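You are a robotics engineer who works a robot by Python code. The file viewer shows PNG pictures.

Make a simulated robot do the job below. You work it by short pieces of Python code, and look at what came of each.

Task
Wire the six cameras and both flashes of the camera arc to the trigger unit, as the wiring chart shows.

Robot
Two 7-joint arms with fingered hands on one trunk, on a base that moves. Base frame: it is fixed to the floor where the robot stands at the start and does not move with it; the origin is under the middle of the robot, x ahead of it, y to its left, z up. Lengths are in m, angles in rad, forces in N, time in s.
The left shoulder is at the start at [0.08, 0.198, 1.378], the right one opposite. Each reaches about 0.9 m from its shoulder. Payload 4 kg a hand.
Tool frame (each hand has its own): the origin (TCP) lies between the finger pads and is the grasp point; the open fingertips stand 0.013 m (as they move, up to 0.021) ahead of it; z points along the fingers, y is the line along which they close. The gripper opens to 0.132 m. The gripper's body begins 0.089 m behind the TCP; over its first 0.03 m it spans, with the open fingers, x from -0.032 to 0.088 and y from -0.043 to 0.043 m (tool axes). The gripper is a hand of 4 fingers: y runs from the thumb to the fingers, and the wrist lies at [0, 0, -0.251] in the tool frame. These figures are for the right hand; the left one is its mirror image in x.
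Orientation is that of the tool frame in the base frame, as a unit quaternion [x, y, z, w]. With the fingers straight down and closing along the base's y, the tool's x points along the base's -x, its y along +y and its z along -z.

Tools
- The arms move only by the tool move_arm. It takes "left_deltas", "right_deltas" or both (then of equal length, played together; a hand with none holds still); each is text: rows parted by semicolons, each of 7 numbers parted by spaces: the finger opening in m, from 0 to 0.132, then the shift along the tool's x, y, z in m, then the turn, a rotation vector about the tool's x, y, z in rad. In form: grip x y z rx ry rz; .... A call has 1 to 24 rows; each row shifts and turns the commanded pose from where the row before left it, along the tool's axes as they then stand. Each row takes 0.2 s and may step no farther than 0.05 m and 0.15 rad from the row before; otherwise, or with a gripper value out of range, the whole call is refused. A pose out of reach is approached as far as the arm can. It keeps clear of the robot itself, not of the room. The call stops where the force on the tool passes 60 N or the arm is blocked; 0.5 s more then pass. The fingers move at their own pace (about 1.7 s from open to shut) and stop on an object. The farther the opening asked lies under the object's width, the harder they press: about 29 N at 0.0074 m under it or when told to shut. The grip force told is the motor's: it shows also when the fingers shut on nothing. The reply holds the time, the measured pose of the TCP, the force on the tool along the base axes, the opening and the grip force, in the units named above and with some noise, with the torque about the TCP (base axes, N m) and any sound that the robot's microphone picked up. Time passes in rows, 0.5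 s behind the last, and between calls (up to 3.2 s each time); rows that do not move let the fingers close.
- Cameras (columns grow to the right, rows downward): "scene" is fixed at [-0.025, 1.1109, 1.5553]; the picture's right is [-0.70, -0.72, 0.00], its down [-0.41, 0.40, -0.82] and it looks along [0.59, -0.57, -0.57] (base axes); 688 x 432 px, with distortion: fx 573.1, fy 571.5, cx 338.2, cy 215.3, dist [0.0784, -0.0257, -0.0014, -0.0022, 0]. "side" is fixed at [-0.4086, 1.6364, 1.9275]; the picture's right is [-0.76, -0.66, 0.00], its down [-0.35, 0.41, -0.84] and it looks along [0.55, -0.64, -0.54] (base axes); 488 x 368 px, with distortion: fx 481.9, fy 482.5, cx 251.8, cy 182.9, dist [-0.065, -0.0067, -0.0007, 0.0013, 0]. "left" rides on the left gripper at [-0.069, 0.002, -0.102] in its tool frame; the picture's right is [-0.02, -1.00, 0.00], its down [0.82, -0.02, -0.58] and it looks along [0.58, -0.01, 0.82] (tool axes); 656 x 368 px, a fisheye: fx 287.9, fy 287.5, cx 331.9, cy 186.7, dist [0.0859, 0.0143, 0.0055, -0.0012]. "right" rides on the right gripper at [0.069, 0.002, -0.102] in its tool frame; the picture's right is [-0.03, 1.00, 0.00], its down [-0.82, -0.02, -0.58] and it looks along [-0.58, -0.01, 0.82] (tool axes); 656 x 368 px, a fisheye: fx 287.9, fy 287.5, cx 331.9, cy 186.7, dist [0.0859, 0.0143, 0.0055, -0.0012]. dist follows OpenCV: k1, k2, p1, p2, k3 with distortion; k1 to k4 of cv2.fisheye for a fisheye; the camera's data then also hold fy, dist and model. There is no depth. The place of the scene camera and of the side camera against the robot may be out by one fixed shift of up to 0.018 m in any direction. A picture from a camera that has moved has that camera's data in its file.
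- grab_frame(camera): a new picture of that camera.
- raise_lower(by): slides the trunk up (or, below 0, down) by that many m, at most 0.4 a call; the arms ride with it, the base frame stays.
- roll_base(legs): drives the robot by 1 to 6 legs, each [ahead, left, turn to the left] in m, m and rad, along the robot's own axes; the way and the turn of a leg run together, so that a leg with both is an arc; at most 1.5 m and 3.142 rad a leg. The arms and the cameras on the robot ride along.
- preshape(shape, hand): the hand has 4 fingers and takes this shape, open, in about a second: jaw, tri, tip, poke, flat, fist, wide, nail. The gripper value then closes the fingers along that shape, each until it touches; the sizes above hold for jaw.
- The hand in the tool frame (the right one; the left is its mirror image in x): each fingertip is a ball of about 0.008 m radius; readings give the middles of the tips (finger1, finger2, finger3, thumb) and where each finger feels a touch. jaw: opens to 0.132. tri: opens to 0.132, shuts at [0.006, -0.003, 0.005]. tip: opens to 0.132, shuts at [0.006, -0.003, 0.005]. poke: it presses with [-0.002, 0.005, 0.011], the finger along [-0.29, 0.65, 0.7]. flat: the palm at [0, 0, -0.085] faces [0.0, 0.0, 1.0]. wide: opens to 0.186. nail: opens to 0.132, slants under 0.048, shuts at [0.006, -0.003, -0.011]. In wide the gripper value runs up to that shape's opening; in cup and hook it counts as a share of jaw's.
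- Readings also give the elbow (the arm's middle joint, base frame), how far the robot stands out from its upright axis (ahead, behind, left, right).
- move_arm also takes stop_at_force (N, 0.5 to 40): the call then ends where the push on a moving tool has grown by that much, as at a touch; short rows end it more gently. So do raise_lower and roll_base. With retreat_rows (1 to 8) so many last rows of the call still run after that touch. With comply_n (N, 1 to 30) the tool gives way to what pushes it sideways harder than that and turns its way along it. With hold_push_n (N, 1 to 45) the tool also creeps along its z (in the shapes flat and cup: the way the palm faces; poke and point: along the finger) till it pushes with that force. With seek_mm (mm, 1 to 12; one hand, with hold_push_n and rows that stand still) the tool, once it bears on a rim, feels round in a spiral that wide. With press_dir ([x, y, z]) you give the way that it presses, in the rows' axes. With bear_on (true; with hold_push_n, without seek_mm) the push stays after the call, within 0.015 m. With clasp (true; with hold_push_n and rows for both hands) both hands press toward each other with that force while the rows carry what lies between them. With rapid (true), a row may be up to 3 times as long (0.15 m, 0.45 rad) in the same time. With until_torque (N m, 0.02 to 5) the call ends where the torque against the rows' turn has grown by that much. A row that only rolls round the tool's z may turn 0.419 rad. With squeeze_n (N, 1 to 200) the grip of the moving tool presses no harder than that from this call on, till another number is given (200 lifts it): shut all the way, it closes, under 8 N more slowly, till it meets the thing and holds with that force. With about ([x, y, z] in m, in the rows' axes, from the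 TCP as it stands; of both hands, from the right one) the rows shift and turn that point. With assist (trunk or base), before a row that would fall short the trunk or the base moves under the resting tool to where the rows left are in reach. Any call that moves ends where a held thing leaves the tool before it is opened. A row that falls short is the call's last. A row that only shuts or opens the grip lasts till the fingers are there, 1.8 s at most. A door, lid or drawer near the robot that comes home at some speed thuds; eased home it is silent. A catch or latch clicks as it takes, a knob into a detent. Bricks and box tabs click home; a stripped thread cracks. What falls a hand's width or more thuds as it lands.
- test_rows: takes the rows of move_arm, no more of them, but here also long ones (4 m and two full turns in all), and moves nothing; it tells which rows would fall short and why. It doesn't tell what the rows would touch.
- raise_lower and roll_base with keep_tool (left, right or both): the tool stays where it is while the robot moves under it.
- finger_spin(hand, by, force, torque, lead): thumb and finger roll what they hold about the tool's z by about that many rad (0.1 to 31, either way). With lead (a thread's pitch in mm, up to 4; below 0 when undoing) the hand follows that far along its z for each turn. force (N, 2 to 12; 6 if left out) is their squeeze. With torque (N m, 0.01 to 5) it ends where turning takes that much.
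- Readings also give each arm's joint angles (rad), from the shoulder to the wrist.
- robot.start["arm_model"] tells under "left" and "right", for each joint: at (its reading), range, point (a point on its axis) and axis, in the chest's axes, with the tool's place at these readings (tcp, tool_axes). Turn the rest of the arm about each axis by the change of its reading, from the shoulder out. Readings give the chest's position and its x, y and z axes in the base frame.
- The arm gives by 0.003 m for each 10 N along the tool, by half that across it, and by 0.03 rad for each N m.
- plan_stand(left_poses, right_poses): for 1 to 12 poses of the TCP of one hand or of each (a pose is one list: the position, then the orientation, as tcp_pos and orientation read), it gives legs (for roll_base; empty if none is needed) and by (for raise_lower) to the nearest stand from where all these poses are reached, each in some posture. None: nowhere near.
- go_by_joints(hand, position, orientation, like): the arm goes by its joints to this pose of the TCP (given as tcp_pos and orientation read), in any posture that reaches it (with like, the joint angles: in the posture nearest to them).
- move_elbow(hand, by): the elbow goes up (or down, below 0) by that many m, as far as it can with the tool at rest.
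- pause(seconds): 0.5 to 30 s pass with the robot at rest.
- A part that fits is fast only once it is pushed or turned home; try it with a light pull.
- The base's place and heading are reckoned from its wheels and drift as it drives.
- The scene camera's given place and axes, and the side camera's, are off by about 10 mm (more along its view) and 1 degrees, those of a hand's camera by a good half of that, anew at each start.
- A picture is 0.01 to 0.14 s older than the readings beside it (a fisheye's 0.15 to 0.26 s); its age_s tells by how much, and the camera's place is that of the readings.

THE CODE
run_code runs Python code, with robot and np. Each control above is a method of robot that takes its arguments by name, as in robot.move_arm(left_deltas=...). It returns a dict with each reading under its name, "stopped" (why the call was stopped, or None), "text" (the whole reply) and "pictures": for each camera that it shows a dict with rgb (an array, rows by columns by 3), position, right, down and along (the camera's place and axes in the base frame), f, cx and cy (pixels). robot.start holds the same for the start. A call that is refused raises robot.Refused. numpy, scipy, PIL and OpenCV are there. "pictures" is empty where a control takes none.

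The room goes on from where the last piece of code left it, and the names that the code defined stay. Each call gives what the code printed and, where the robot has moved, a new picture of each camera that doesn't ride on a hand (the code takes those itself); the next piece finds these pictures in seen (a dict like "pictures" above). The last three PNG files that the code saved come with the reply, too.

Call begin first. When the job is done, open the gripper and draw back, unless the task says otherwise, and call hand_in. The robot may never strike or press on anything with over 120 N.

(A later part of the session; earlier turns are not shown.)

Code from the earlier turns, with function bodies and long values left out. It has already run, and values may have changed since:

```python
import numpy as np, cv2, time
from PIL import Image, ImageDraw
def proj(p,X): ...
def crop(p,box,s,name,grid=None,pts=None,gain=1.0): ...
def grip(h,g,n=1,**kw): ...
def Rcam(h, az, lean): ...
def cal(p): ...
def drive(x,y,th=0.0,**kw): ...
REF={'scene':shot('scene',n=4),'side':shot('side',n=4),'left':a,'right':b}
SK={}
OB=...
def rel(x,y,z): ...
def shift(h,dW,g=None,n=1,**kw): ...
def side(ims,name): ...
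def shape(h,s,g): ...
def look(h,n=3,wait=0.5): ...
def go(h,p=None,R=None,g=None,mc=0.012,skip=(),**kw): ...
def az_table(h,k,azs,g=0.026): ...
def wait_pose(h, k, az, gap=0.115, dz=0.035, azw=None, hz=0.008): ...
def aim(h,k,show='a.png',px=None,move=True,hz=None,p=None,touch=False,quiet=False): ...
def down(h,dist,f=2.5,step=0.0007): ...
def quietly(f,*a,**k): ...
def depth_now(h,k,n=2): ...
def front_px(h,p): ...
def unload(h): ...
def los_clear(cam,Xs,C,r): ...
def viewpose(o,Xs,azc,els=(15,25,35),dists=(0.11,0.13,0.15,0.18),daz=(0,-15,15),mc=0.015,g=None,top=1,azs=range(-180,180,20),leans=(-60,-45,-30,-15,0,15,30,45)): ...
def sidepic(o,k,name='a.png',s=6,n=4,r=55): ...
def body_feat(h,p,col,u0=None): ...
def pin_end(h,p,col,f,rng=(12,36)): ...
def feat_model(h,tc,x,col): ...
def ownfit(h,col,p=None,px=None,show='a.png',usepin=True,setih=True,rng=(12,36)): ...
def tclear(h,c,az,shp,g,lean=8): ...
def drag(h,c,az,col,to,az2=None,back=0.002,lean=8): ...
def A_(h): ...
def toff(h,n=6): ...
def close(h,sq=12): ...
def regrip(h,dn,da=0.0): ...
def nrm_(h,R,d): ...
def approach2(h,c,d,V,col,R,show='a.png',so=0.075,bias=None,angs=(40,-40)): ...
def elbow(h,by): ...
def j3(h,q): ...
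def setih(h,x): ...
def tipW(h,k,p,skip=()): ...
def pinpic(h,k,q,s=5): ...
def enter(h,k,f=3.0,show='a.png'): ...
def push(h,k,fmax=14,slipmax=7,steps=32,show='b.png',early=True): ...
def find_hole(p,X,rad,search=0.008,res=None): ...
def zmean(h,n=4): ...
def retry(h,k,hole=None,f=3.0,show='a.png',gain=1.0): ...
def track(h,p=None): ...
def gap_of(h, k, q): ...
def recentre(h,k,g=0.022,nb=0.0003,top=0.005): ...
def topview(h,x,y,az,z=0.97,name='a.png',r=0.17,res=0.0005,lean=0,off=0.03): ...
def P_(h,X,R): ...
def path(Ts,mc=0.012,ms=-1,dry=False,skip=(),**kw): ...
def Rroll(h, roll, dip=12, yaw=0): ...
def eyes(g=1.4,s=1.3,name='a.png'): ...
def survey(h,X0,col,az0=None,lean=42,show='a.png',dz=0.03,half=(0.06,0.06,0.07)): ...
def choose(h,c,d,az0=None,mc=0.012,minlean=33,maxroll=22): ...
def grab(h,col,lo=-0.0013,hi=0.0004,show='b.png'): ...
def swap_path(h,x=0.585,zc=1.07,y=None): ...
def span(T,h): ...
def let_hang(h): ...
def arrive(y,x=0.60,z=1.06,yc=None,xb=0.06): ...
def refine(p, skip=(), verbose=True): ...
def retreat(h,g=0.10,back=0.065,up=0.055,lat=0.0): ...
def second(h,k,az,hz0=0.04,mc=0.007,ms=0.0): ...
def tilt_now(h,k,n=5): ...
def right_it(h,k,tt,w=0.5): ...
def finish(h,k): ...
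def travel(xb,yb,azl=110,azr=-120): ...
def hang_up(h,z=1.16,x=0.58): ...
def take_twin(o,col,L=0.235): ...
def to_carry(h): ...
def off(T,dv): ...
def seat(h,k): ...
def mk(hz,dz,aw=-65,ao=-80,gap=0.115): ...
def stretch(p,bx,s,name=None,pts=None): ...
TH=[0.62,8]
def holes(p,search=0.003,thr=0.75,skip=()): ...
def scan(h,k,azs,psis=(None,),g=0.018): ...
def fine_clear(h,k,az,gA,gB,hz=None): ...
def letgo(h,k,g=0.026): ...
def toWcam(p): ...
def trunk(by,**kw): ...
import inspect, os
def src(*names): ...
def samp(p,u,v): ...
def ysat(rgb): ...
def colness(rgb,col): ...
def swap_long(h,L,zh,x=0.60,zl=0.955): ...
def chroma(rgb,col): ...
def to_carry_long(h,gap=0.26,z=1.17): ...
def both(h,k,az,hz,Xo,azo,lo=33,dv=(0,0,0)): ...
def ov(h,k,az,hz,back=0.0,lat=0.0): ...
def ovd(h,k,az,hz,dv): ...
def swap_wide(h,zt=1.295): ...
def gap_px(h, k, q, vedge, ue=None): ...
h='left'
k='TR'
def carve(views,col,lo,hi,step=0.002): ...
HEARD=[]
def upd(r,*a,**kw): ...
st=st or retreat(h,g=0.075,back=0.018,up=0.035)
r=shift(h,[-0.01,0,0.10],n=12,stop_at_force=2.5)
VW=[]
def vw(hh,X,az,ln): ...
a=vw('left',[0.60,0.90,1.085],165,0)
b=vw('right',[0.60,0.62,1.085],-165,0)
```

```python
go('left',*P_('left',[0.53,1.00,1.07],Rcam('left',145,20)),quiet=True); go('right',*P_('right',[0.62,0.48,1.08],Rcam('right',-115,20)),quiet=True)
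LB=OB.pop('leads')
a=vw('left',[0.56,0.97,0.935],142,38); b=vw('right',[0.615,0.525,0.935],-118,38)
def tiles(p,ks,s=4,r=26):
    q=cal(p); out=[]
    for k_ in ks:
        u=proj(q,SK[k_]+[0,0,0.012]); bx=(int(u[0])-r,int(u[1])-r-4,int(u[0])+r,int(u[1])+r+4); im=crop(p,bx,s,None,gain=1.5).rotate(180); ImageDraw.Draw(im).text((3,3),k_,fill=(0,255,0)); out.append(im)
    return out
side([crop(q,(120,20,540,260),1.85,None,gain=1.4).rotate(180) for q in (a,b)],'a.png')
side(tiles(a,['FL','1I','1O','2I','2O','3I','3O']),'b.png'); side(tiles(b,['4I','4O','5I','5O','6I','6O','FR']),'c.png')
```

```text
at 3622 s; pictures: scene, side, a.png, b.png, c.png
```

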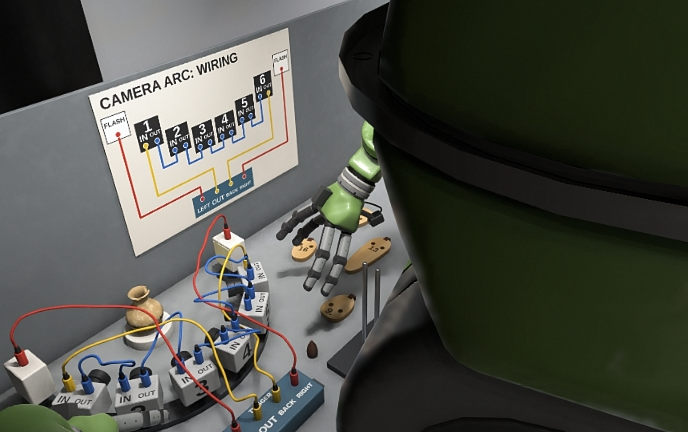

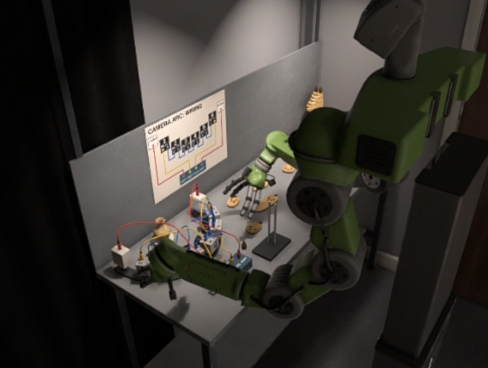

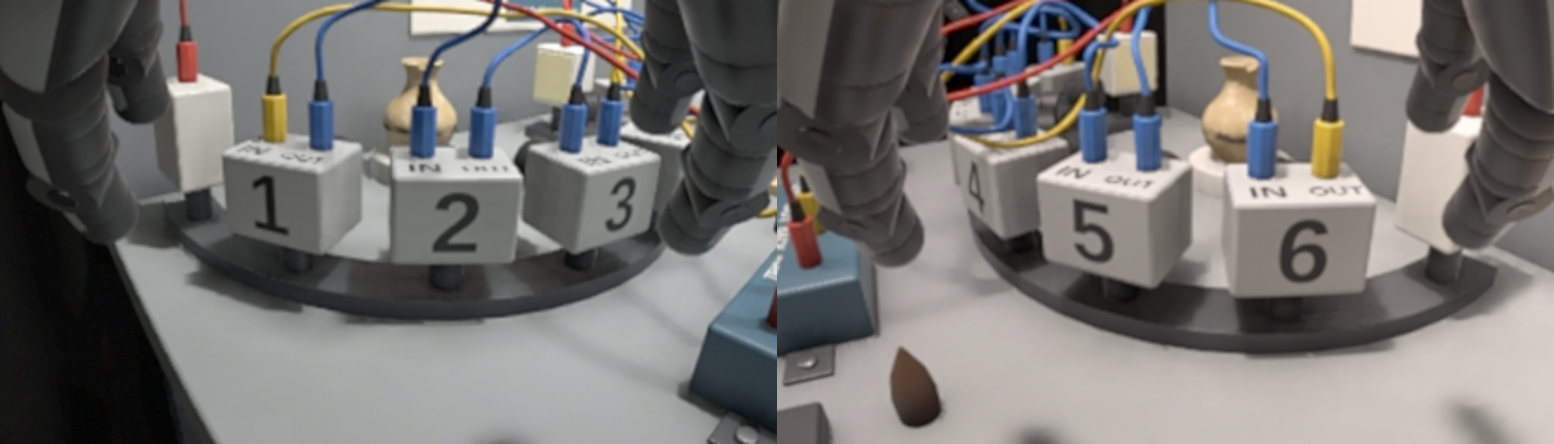

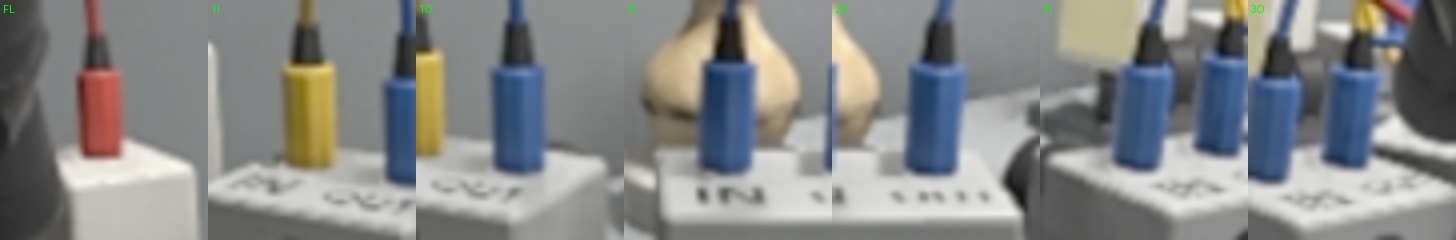

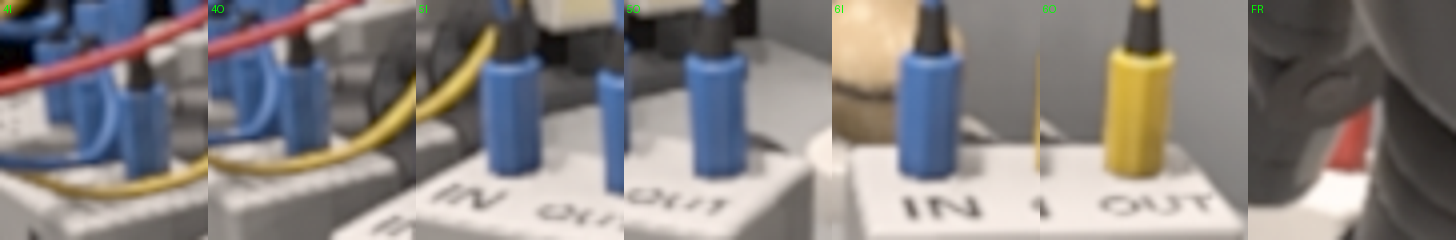

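```python
b=vw('right',[0.66,0.49,0.955],-142,36); t1=tiles(b,['6O','FR'])
go('right',*P_('right',[0.64,0.47,1.10],Rcam('right',-125,22)),quiet=True); go('right',*P_('right',[0.60,0.46,1.16],Rcam('right',-120,22)),quiet=True)
go('left',*P_('left',[0.50,0.99,1.06],Rcam('left',150,30)),quiet=True)
drive(-0.09,0.70)
go('left',*P_('left',[0.40,0.80,1.03],Rcam('left',175,33)),quiet=True)
a=vw('left',[0.425,0.765,0.905],180,38); a2=vw('left',[0.44,0.735,0.955],180,38)
side([crop(q,(140,20,520,260),2,None,gain=1.4).rotate(180) for q in (a,a2)],'a.png')
side(tiles(a,['TL','TO','TB','TR'],s=3.3,r=32)+t1[1:],'b.png'); side(tiles(a2,['3I','3O','4I','4O'],s=5),'c.png')
```

```text
base [-0.0988  0.6971 -0.0026] None
at 3635 s; pictures: scene, side, a.png, b.png, c.png
```

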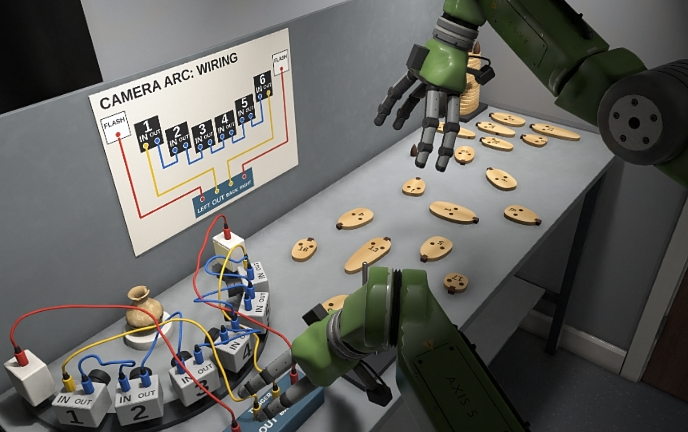

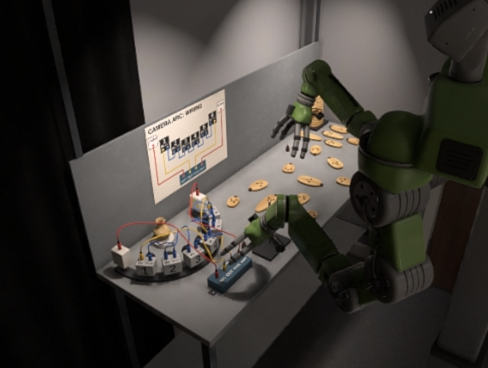

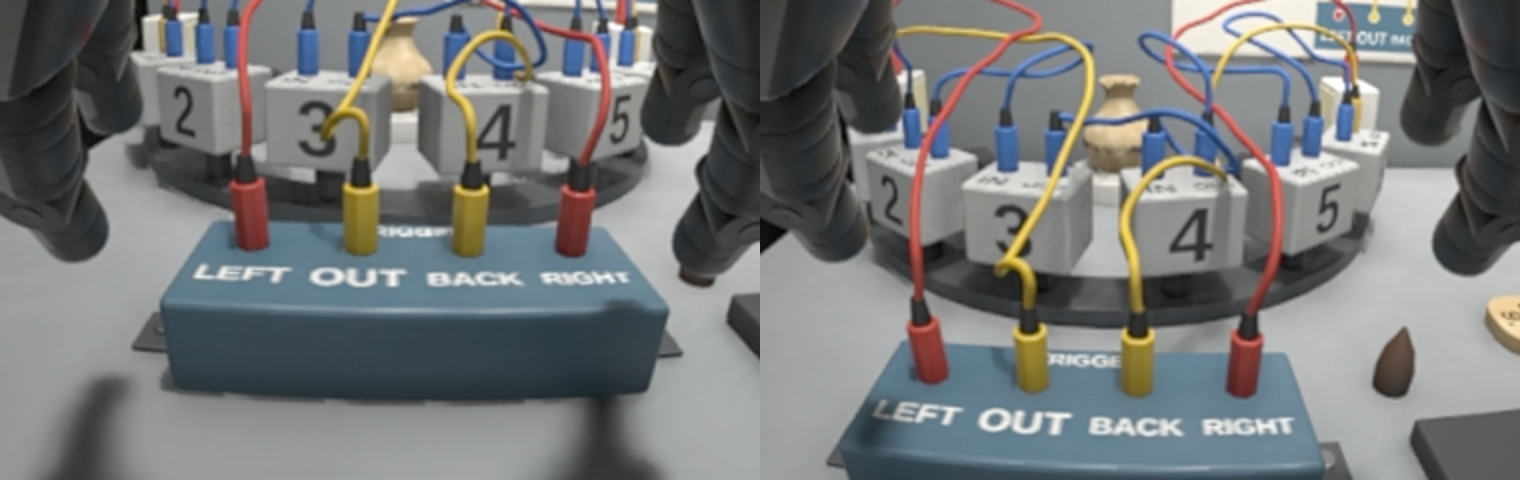

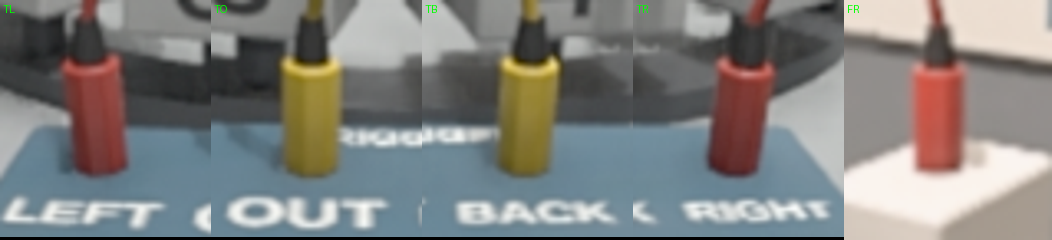

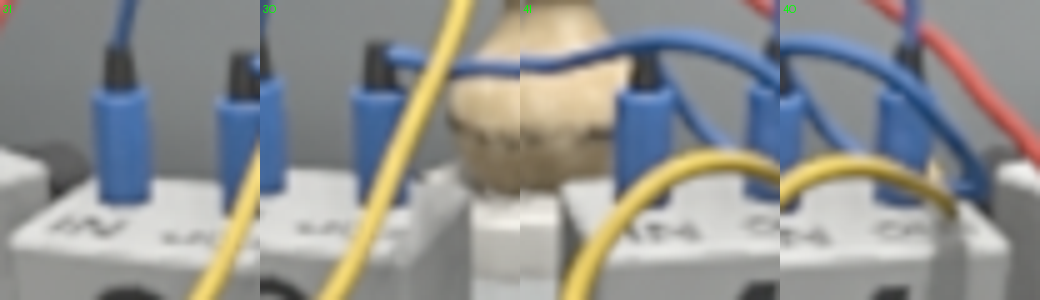

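```python
go('left',*P_('left',[0.40,0.78,1.04],Rcam('left',175,30)),quiet=True)
path([{'left':P_('left',rel(0.50,0.20,1.15),Rcam('left',120,20)),'right':P_('right',rel(0.50,-0.20,1.15),Rcam('right',-120,20))}])
drive(-0.30,0.10); upd(robot.pause(seconds=3))
print(type(REF), REF.keys() if hasattr(REF,'keys') else len(REF)); print(A_('left'),A_('right'),HEARD)
now=np.mean([robot.grab_frame(camera='scene')['pictures']['scene']['rgb'] for i in range(3)],0).astype(np.uint8)
st=robot.start['pictures']['scene']['rgb']
im=Image.new('RGB',(1376,864)); im.paste(Image.fromarray(st),(0,0)); im.paste(Image.fromarray(now),(688,0))
g0=st.mean(2); g1=now.mean(2); g1=g1*np.median(g0)/np.median(g1); mix=np.clip(np.stack([g0,g1,g1],-1),0,255).astype(np.uint8)
im.paste(Image.fromarray(mix).crop((300,30,644,246)).resize((688,432),Image.BICUBIC),(0,432)); im.paste(Image.fromarray(mix).crop((100,200,500,432)).resize((688,399),Image.BICUBIC),(688,432)); im.save('a.png')
```

```text
path ok ff 0.2 0.1 False False
base [-0.2987  0.0945  0.0044] None
<class 'dict'> dict_keys(['scene', 'side', 'left', 'right'])
[0.1972 0.2974 1.1479] [ 0.1986 -0.1037  1.1501] [(None, 'heard: snap')]
at 3648 s; pictures: scene, side, a.png
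```

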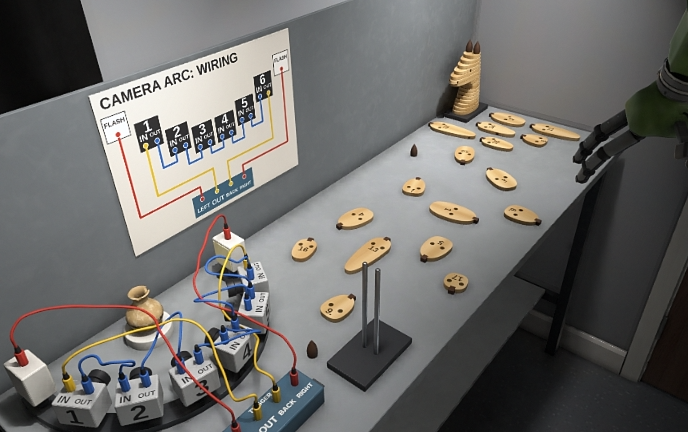

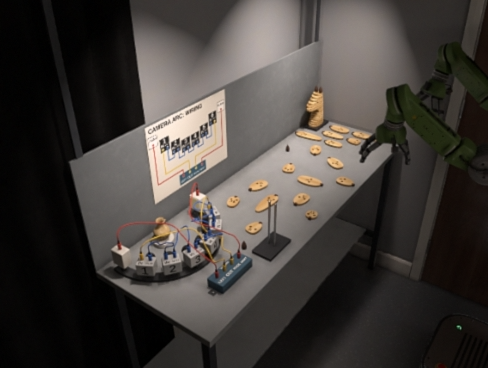

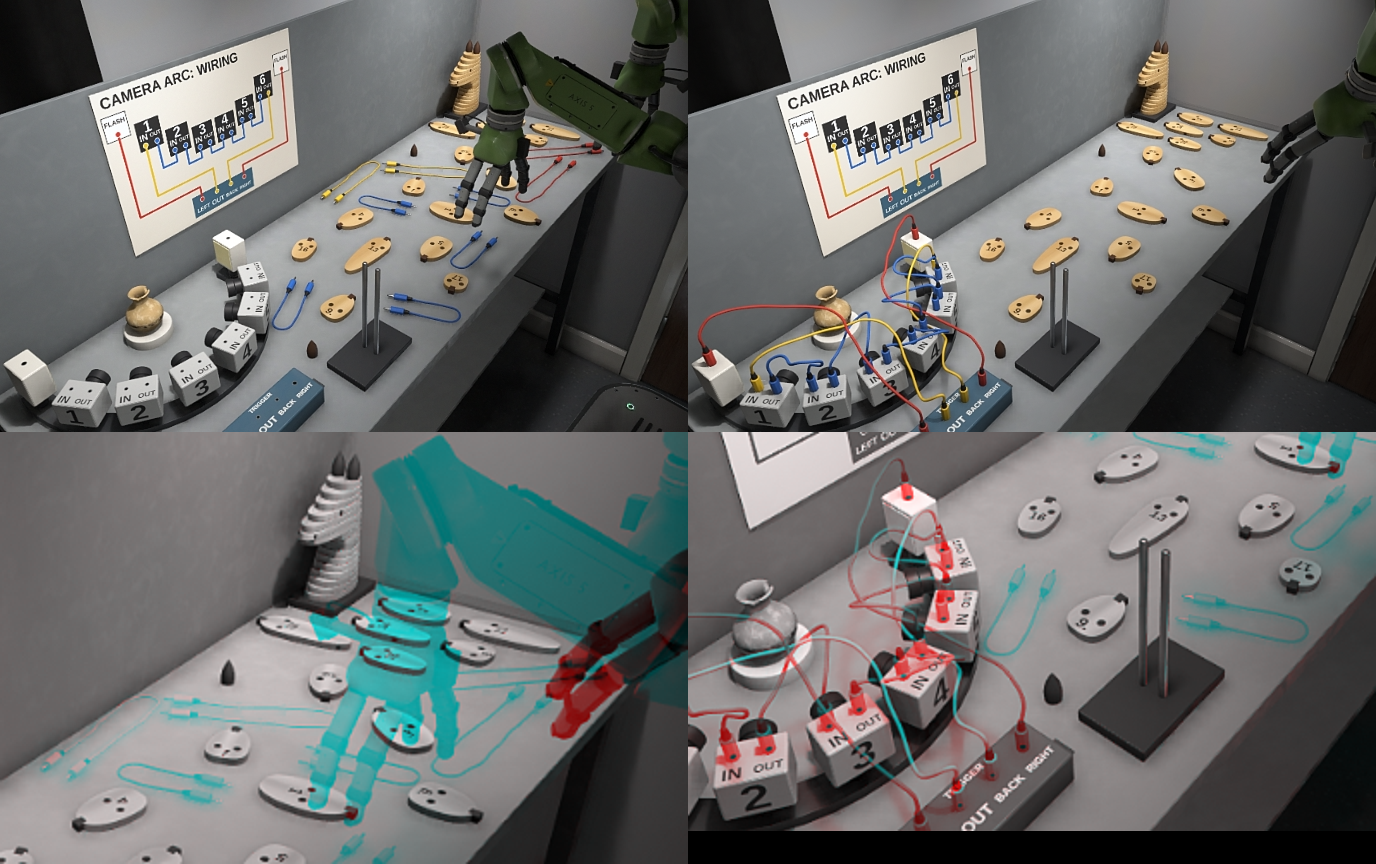

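Request:
hand_in()

```text
Handed in.
```

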